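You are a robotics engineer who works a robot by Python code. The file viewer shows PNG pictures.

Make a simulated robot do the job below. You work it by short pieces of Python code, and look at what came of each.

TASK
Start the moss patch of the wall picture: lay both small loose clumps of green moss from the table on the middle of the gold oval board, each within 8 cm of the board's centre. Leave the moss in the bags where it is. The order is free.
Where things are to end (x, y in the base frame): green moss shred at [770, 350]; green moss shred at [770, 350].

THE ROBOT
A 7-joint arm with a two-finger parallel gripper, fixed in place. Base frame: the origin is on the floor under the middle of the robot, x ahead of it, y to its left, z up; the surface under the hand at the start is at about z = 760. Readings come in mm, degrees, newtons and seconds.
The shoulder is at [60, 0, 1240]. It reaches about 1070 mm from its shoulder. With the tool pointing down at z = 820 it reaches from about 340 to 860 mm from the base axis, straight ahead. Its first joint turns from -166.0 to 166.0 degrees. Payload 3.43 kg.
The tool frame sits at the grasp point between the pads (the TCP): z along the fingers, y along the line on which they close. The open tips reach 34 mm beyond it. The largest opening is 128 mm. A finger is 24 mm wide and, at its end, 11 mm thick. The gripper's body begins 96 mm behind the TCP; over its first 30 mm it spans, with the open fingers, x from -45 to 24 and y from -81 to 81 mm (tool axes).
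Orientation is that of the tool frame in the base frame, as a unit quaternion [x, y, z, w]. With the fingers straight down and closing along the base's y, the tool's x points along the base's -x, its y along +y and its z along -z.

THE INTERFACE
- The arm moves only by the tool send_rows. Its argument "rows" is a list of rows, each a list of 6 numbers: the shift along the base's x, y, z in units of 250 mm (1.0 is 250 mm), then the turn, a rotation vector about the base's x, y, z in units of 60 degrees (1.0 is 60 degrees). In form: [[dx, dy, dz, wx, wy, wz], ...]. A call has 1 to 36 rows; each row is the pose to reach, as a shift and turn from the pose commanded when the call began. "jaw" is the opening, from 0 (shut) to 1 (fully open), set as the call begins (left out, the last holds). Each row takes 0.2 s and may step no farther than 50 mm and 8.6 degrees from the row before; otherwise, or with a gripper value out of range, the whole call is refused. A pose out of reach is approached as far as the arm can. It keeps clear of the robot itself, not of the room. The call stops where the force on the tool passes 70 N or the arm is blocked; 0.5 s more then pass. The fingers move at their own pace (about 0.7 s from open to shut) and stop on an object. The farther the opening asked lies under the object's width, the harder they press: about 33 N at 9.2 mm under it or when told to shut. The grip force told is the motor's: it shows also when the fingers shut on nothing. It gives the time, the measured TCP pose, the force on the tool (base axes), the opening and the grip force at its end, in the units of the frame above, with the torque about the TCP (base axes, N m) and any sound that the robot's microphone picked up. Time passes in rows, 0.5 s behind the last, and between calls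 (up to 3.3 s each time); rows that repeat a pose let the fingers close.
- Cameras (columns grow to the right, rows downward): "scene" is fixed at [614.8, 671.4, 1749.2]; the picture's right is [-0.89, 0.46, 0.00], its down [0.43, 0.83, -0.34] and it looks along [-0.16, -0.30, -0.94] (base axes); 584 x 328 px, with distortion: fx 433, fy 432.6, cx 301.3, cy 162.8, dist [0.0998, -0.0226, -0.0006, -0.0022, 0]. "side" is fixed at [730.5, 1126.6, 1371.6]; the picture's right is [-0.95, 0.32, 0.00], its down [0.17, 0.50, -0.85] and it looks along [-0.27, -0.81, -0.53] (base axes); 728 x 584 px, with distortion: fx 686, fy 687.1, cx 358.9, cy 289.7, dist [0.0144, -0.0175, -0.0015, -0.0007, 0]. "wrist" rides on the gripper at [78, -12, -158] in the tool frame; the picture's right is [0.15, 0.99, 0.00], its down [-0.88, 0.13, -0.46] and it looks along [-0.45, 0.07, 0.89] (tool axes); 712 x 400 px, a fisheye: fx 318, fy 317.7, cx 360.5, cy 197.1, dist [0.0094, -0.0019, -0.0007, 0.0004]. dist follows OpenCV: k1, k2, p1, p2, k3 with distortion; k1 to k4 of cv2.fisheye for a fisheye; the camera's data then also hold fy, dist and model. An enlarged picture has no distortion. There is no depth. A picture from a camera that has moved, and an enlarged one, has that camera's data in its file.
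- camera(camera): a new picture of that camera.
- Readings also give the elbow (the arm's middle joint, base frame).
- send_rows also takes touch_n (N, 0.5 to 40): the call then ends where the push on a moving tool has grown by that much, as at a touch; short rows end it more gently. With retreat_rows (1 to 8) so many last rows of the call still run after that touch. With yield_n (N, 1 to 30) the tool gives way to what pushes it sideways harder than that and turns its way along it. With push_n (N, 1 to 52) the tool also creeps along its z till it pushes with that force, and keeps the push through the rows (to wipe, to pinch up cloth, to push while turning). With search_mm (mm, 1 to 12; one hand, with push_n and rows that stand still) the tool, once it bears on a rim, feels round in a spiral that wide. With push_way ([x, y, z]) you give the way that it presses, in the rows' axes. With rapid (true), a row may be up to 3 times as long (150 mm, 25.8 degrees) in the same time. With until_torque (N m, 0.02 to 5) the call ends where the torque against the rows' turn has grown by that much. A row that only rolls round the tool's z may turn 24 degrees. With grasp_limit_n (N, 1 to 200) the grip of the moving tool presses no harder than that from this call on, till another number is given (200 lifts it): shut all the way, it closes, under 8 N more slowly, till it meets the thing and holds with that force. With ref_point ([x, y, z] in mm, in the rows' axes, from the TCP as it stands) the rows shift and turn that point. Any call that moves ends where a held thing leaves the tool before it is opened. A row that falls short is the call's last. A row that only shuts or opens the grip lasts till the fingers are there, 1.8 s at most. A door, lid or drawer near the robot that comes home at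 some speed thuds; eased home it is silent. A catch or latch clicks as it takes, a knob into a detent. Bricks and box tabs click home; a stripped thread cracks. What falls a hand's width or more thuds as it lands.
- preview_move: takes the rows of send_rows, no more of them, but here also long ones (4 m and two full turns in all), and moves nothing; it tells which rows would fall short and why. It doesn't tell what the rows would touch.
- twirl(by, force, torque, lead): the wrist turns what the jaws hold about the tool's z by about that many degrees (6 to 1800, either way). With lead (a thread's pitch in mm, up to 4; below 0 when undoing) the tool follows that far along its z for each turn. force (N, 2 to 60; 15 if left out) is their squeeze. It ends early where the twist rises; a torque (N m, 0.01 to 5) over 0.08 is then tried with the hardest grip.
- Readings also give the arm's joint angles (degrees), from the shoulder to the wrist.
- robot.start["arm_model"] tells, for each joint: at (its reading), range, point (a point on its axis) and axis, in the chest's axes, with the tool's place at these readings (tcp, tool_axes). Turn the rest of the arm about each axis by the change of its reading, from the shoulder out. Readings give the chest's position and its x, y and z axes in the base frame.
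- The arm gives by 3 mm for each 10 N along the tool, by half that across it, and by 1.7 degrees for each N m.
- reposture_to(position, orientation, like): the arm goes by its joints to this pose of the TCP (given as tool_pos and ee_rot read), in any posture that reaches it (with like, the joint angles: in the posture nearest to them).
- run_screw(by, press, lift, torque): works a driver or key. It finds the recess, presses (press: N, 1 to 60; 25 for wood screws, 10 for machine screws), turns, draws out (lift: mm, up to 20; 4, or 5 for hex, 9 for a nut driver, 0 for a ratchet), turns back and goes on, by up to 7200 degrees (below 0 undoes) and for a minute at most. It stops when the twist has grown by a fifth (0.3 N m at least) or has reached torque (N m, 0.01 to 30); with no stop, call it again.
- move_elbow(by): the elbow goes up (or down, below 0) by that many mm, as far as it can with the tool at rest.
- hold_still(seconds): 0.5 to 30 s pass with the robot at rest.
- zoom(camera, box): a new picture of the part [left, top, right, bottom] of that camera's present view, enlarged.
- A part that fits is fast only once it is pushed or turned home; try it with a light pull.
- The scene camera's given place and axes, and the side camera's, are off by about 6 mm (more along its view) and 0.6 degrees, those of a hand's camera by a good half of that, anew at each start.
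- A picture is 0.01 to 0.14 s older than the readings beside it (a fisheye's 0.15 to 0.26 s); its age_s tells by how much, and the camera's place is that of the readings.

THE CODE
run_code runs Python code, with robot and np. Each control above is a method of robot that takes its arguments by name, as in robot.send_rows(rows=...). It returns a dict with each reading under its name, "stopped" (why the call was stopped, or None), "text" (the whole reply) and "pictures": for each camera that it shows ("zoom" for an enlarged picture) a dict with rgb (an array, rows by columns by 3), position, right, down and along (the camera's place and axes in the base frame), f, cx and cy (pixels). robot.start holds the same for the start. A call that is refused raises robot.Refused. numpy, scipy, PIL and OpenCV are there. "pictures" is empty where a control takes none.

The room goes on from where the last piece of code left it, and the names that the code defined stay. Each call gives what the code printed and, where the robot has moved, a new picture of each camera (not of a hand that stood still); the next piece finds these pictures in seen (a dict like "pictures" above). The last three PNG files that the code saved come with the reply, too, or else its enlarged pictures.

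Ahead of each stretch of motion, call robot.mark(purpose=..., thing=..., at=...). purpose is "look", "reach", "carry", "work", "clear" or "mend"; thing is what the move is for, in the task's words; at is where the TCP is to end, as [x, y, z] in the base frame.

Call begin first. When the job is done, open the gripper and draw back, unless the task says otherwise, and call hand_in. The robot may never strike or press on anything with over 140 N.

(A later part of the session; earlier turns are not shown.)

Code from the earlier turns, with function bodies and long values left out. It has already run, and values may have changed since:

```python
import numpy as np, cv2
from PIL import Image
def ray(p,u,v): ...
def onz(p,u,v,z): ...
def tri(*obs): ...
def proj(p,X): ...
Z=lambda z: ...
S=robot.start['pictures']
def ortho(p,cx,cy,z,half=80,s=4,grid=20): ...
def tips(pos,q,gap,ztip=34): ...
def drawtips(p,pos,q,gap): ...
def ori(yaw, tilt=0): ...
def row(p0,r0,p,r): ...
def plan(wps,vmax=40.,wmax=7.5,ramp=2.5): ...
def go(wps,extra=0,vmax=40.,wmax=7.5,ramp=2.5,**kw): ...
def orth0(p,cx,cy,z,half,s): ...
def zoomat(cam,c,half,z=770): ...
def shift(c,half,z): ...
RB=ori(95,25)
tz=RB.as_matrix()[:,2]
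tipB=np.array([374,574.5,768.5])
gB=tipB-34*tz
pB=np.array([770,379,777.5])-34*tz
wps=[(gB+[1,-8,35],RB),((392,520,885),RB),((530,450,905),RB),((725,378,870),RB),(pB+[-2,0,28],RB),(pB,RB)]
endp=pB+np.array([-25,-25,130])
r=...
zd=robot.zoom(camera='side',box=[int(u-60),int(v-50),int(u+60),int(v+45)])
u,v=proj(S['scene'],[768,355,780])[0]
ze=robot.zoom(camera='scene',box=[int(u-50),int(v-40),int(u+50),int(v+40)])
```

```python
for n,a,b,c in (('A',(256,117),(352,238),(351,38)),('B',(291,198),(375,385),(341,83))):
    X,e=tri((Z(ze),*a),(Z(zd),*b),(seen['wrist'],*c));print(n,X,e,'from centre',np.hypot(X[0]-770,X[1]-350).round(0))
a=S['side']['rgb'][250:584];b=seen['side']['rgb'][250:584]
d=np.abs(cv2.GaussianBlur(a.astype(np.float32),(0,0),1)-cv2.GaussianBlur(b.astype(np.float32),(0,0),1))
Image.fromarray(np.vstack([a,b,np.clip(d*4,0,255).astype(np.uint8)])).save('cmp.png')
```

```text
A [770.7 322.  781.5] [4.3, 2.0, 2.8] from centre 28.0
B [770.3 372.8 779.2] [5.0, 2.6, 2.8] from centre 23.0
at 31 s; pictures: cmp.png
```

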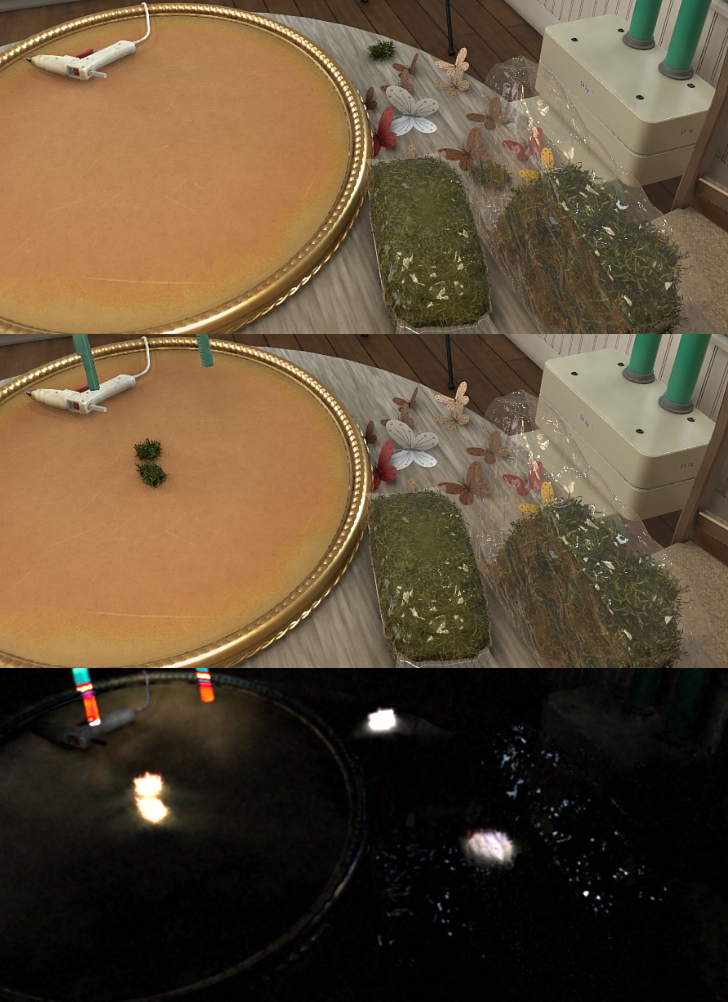

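Request:
hand_in()

```text
Handed in.
```

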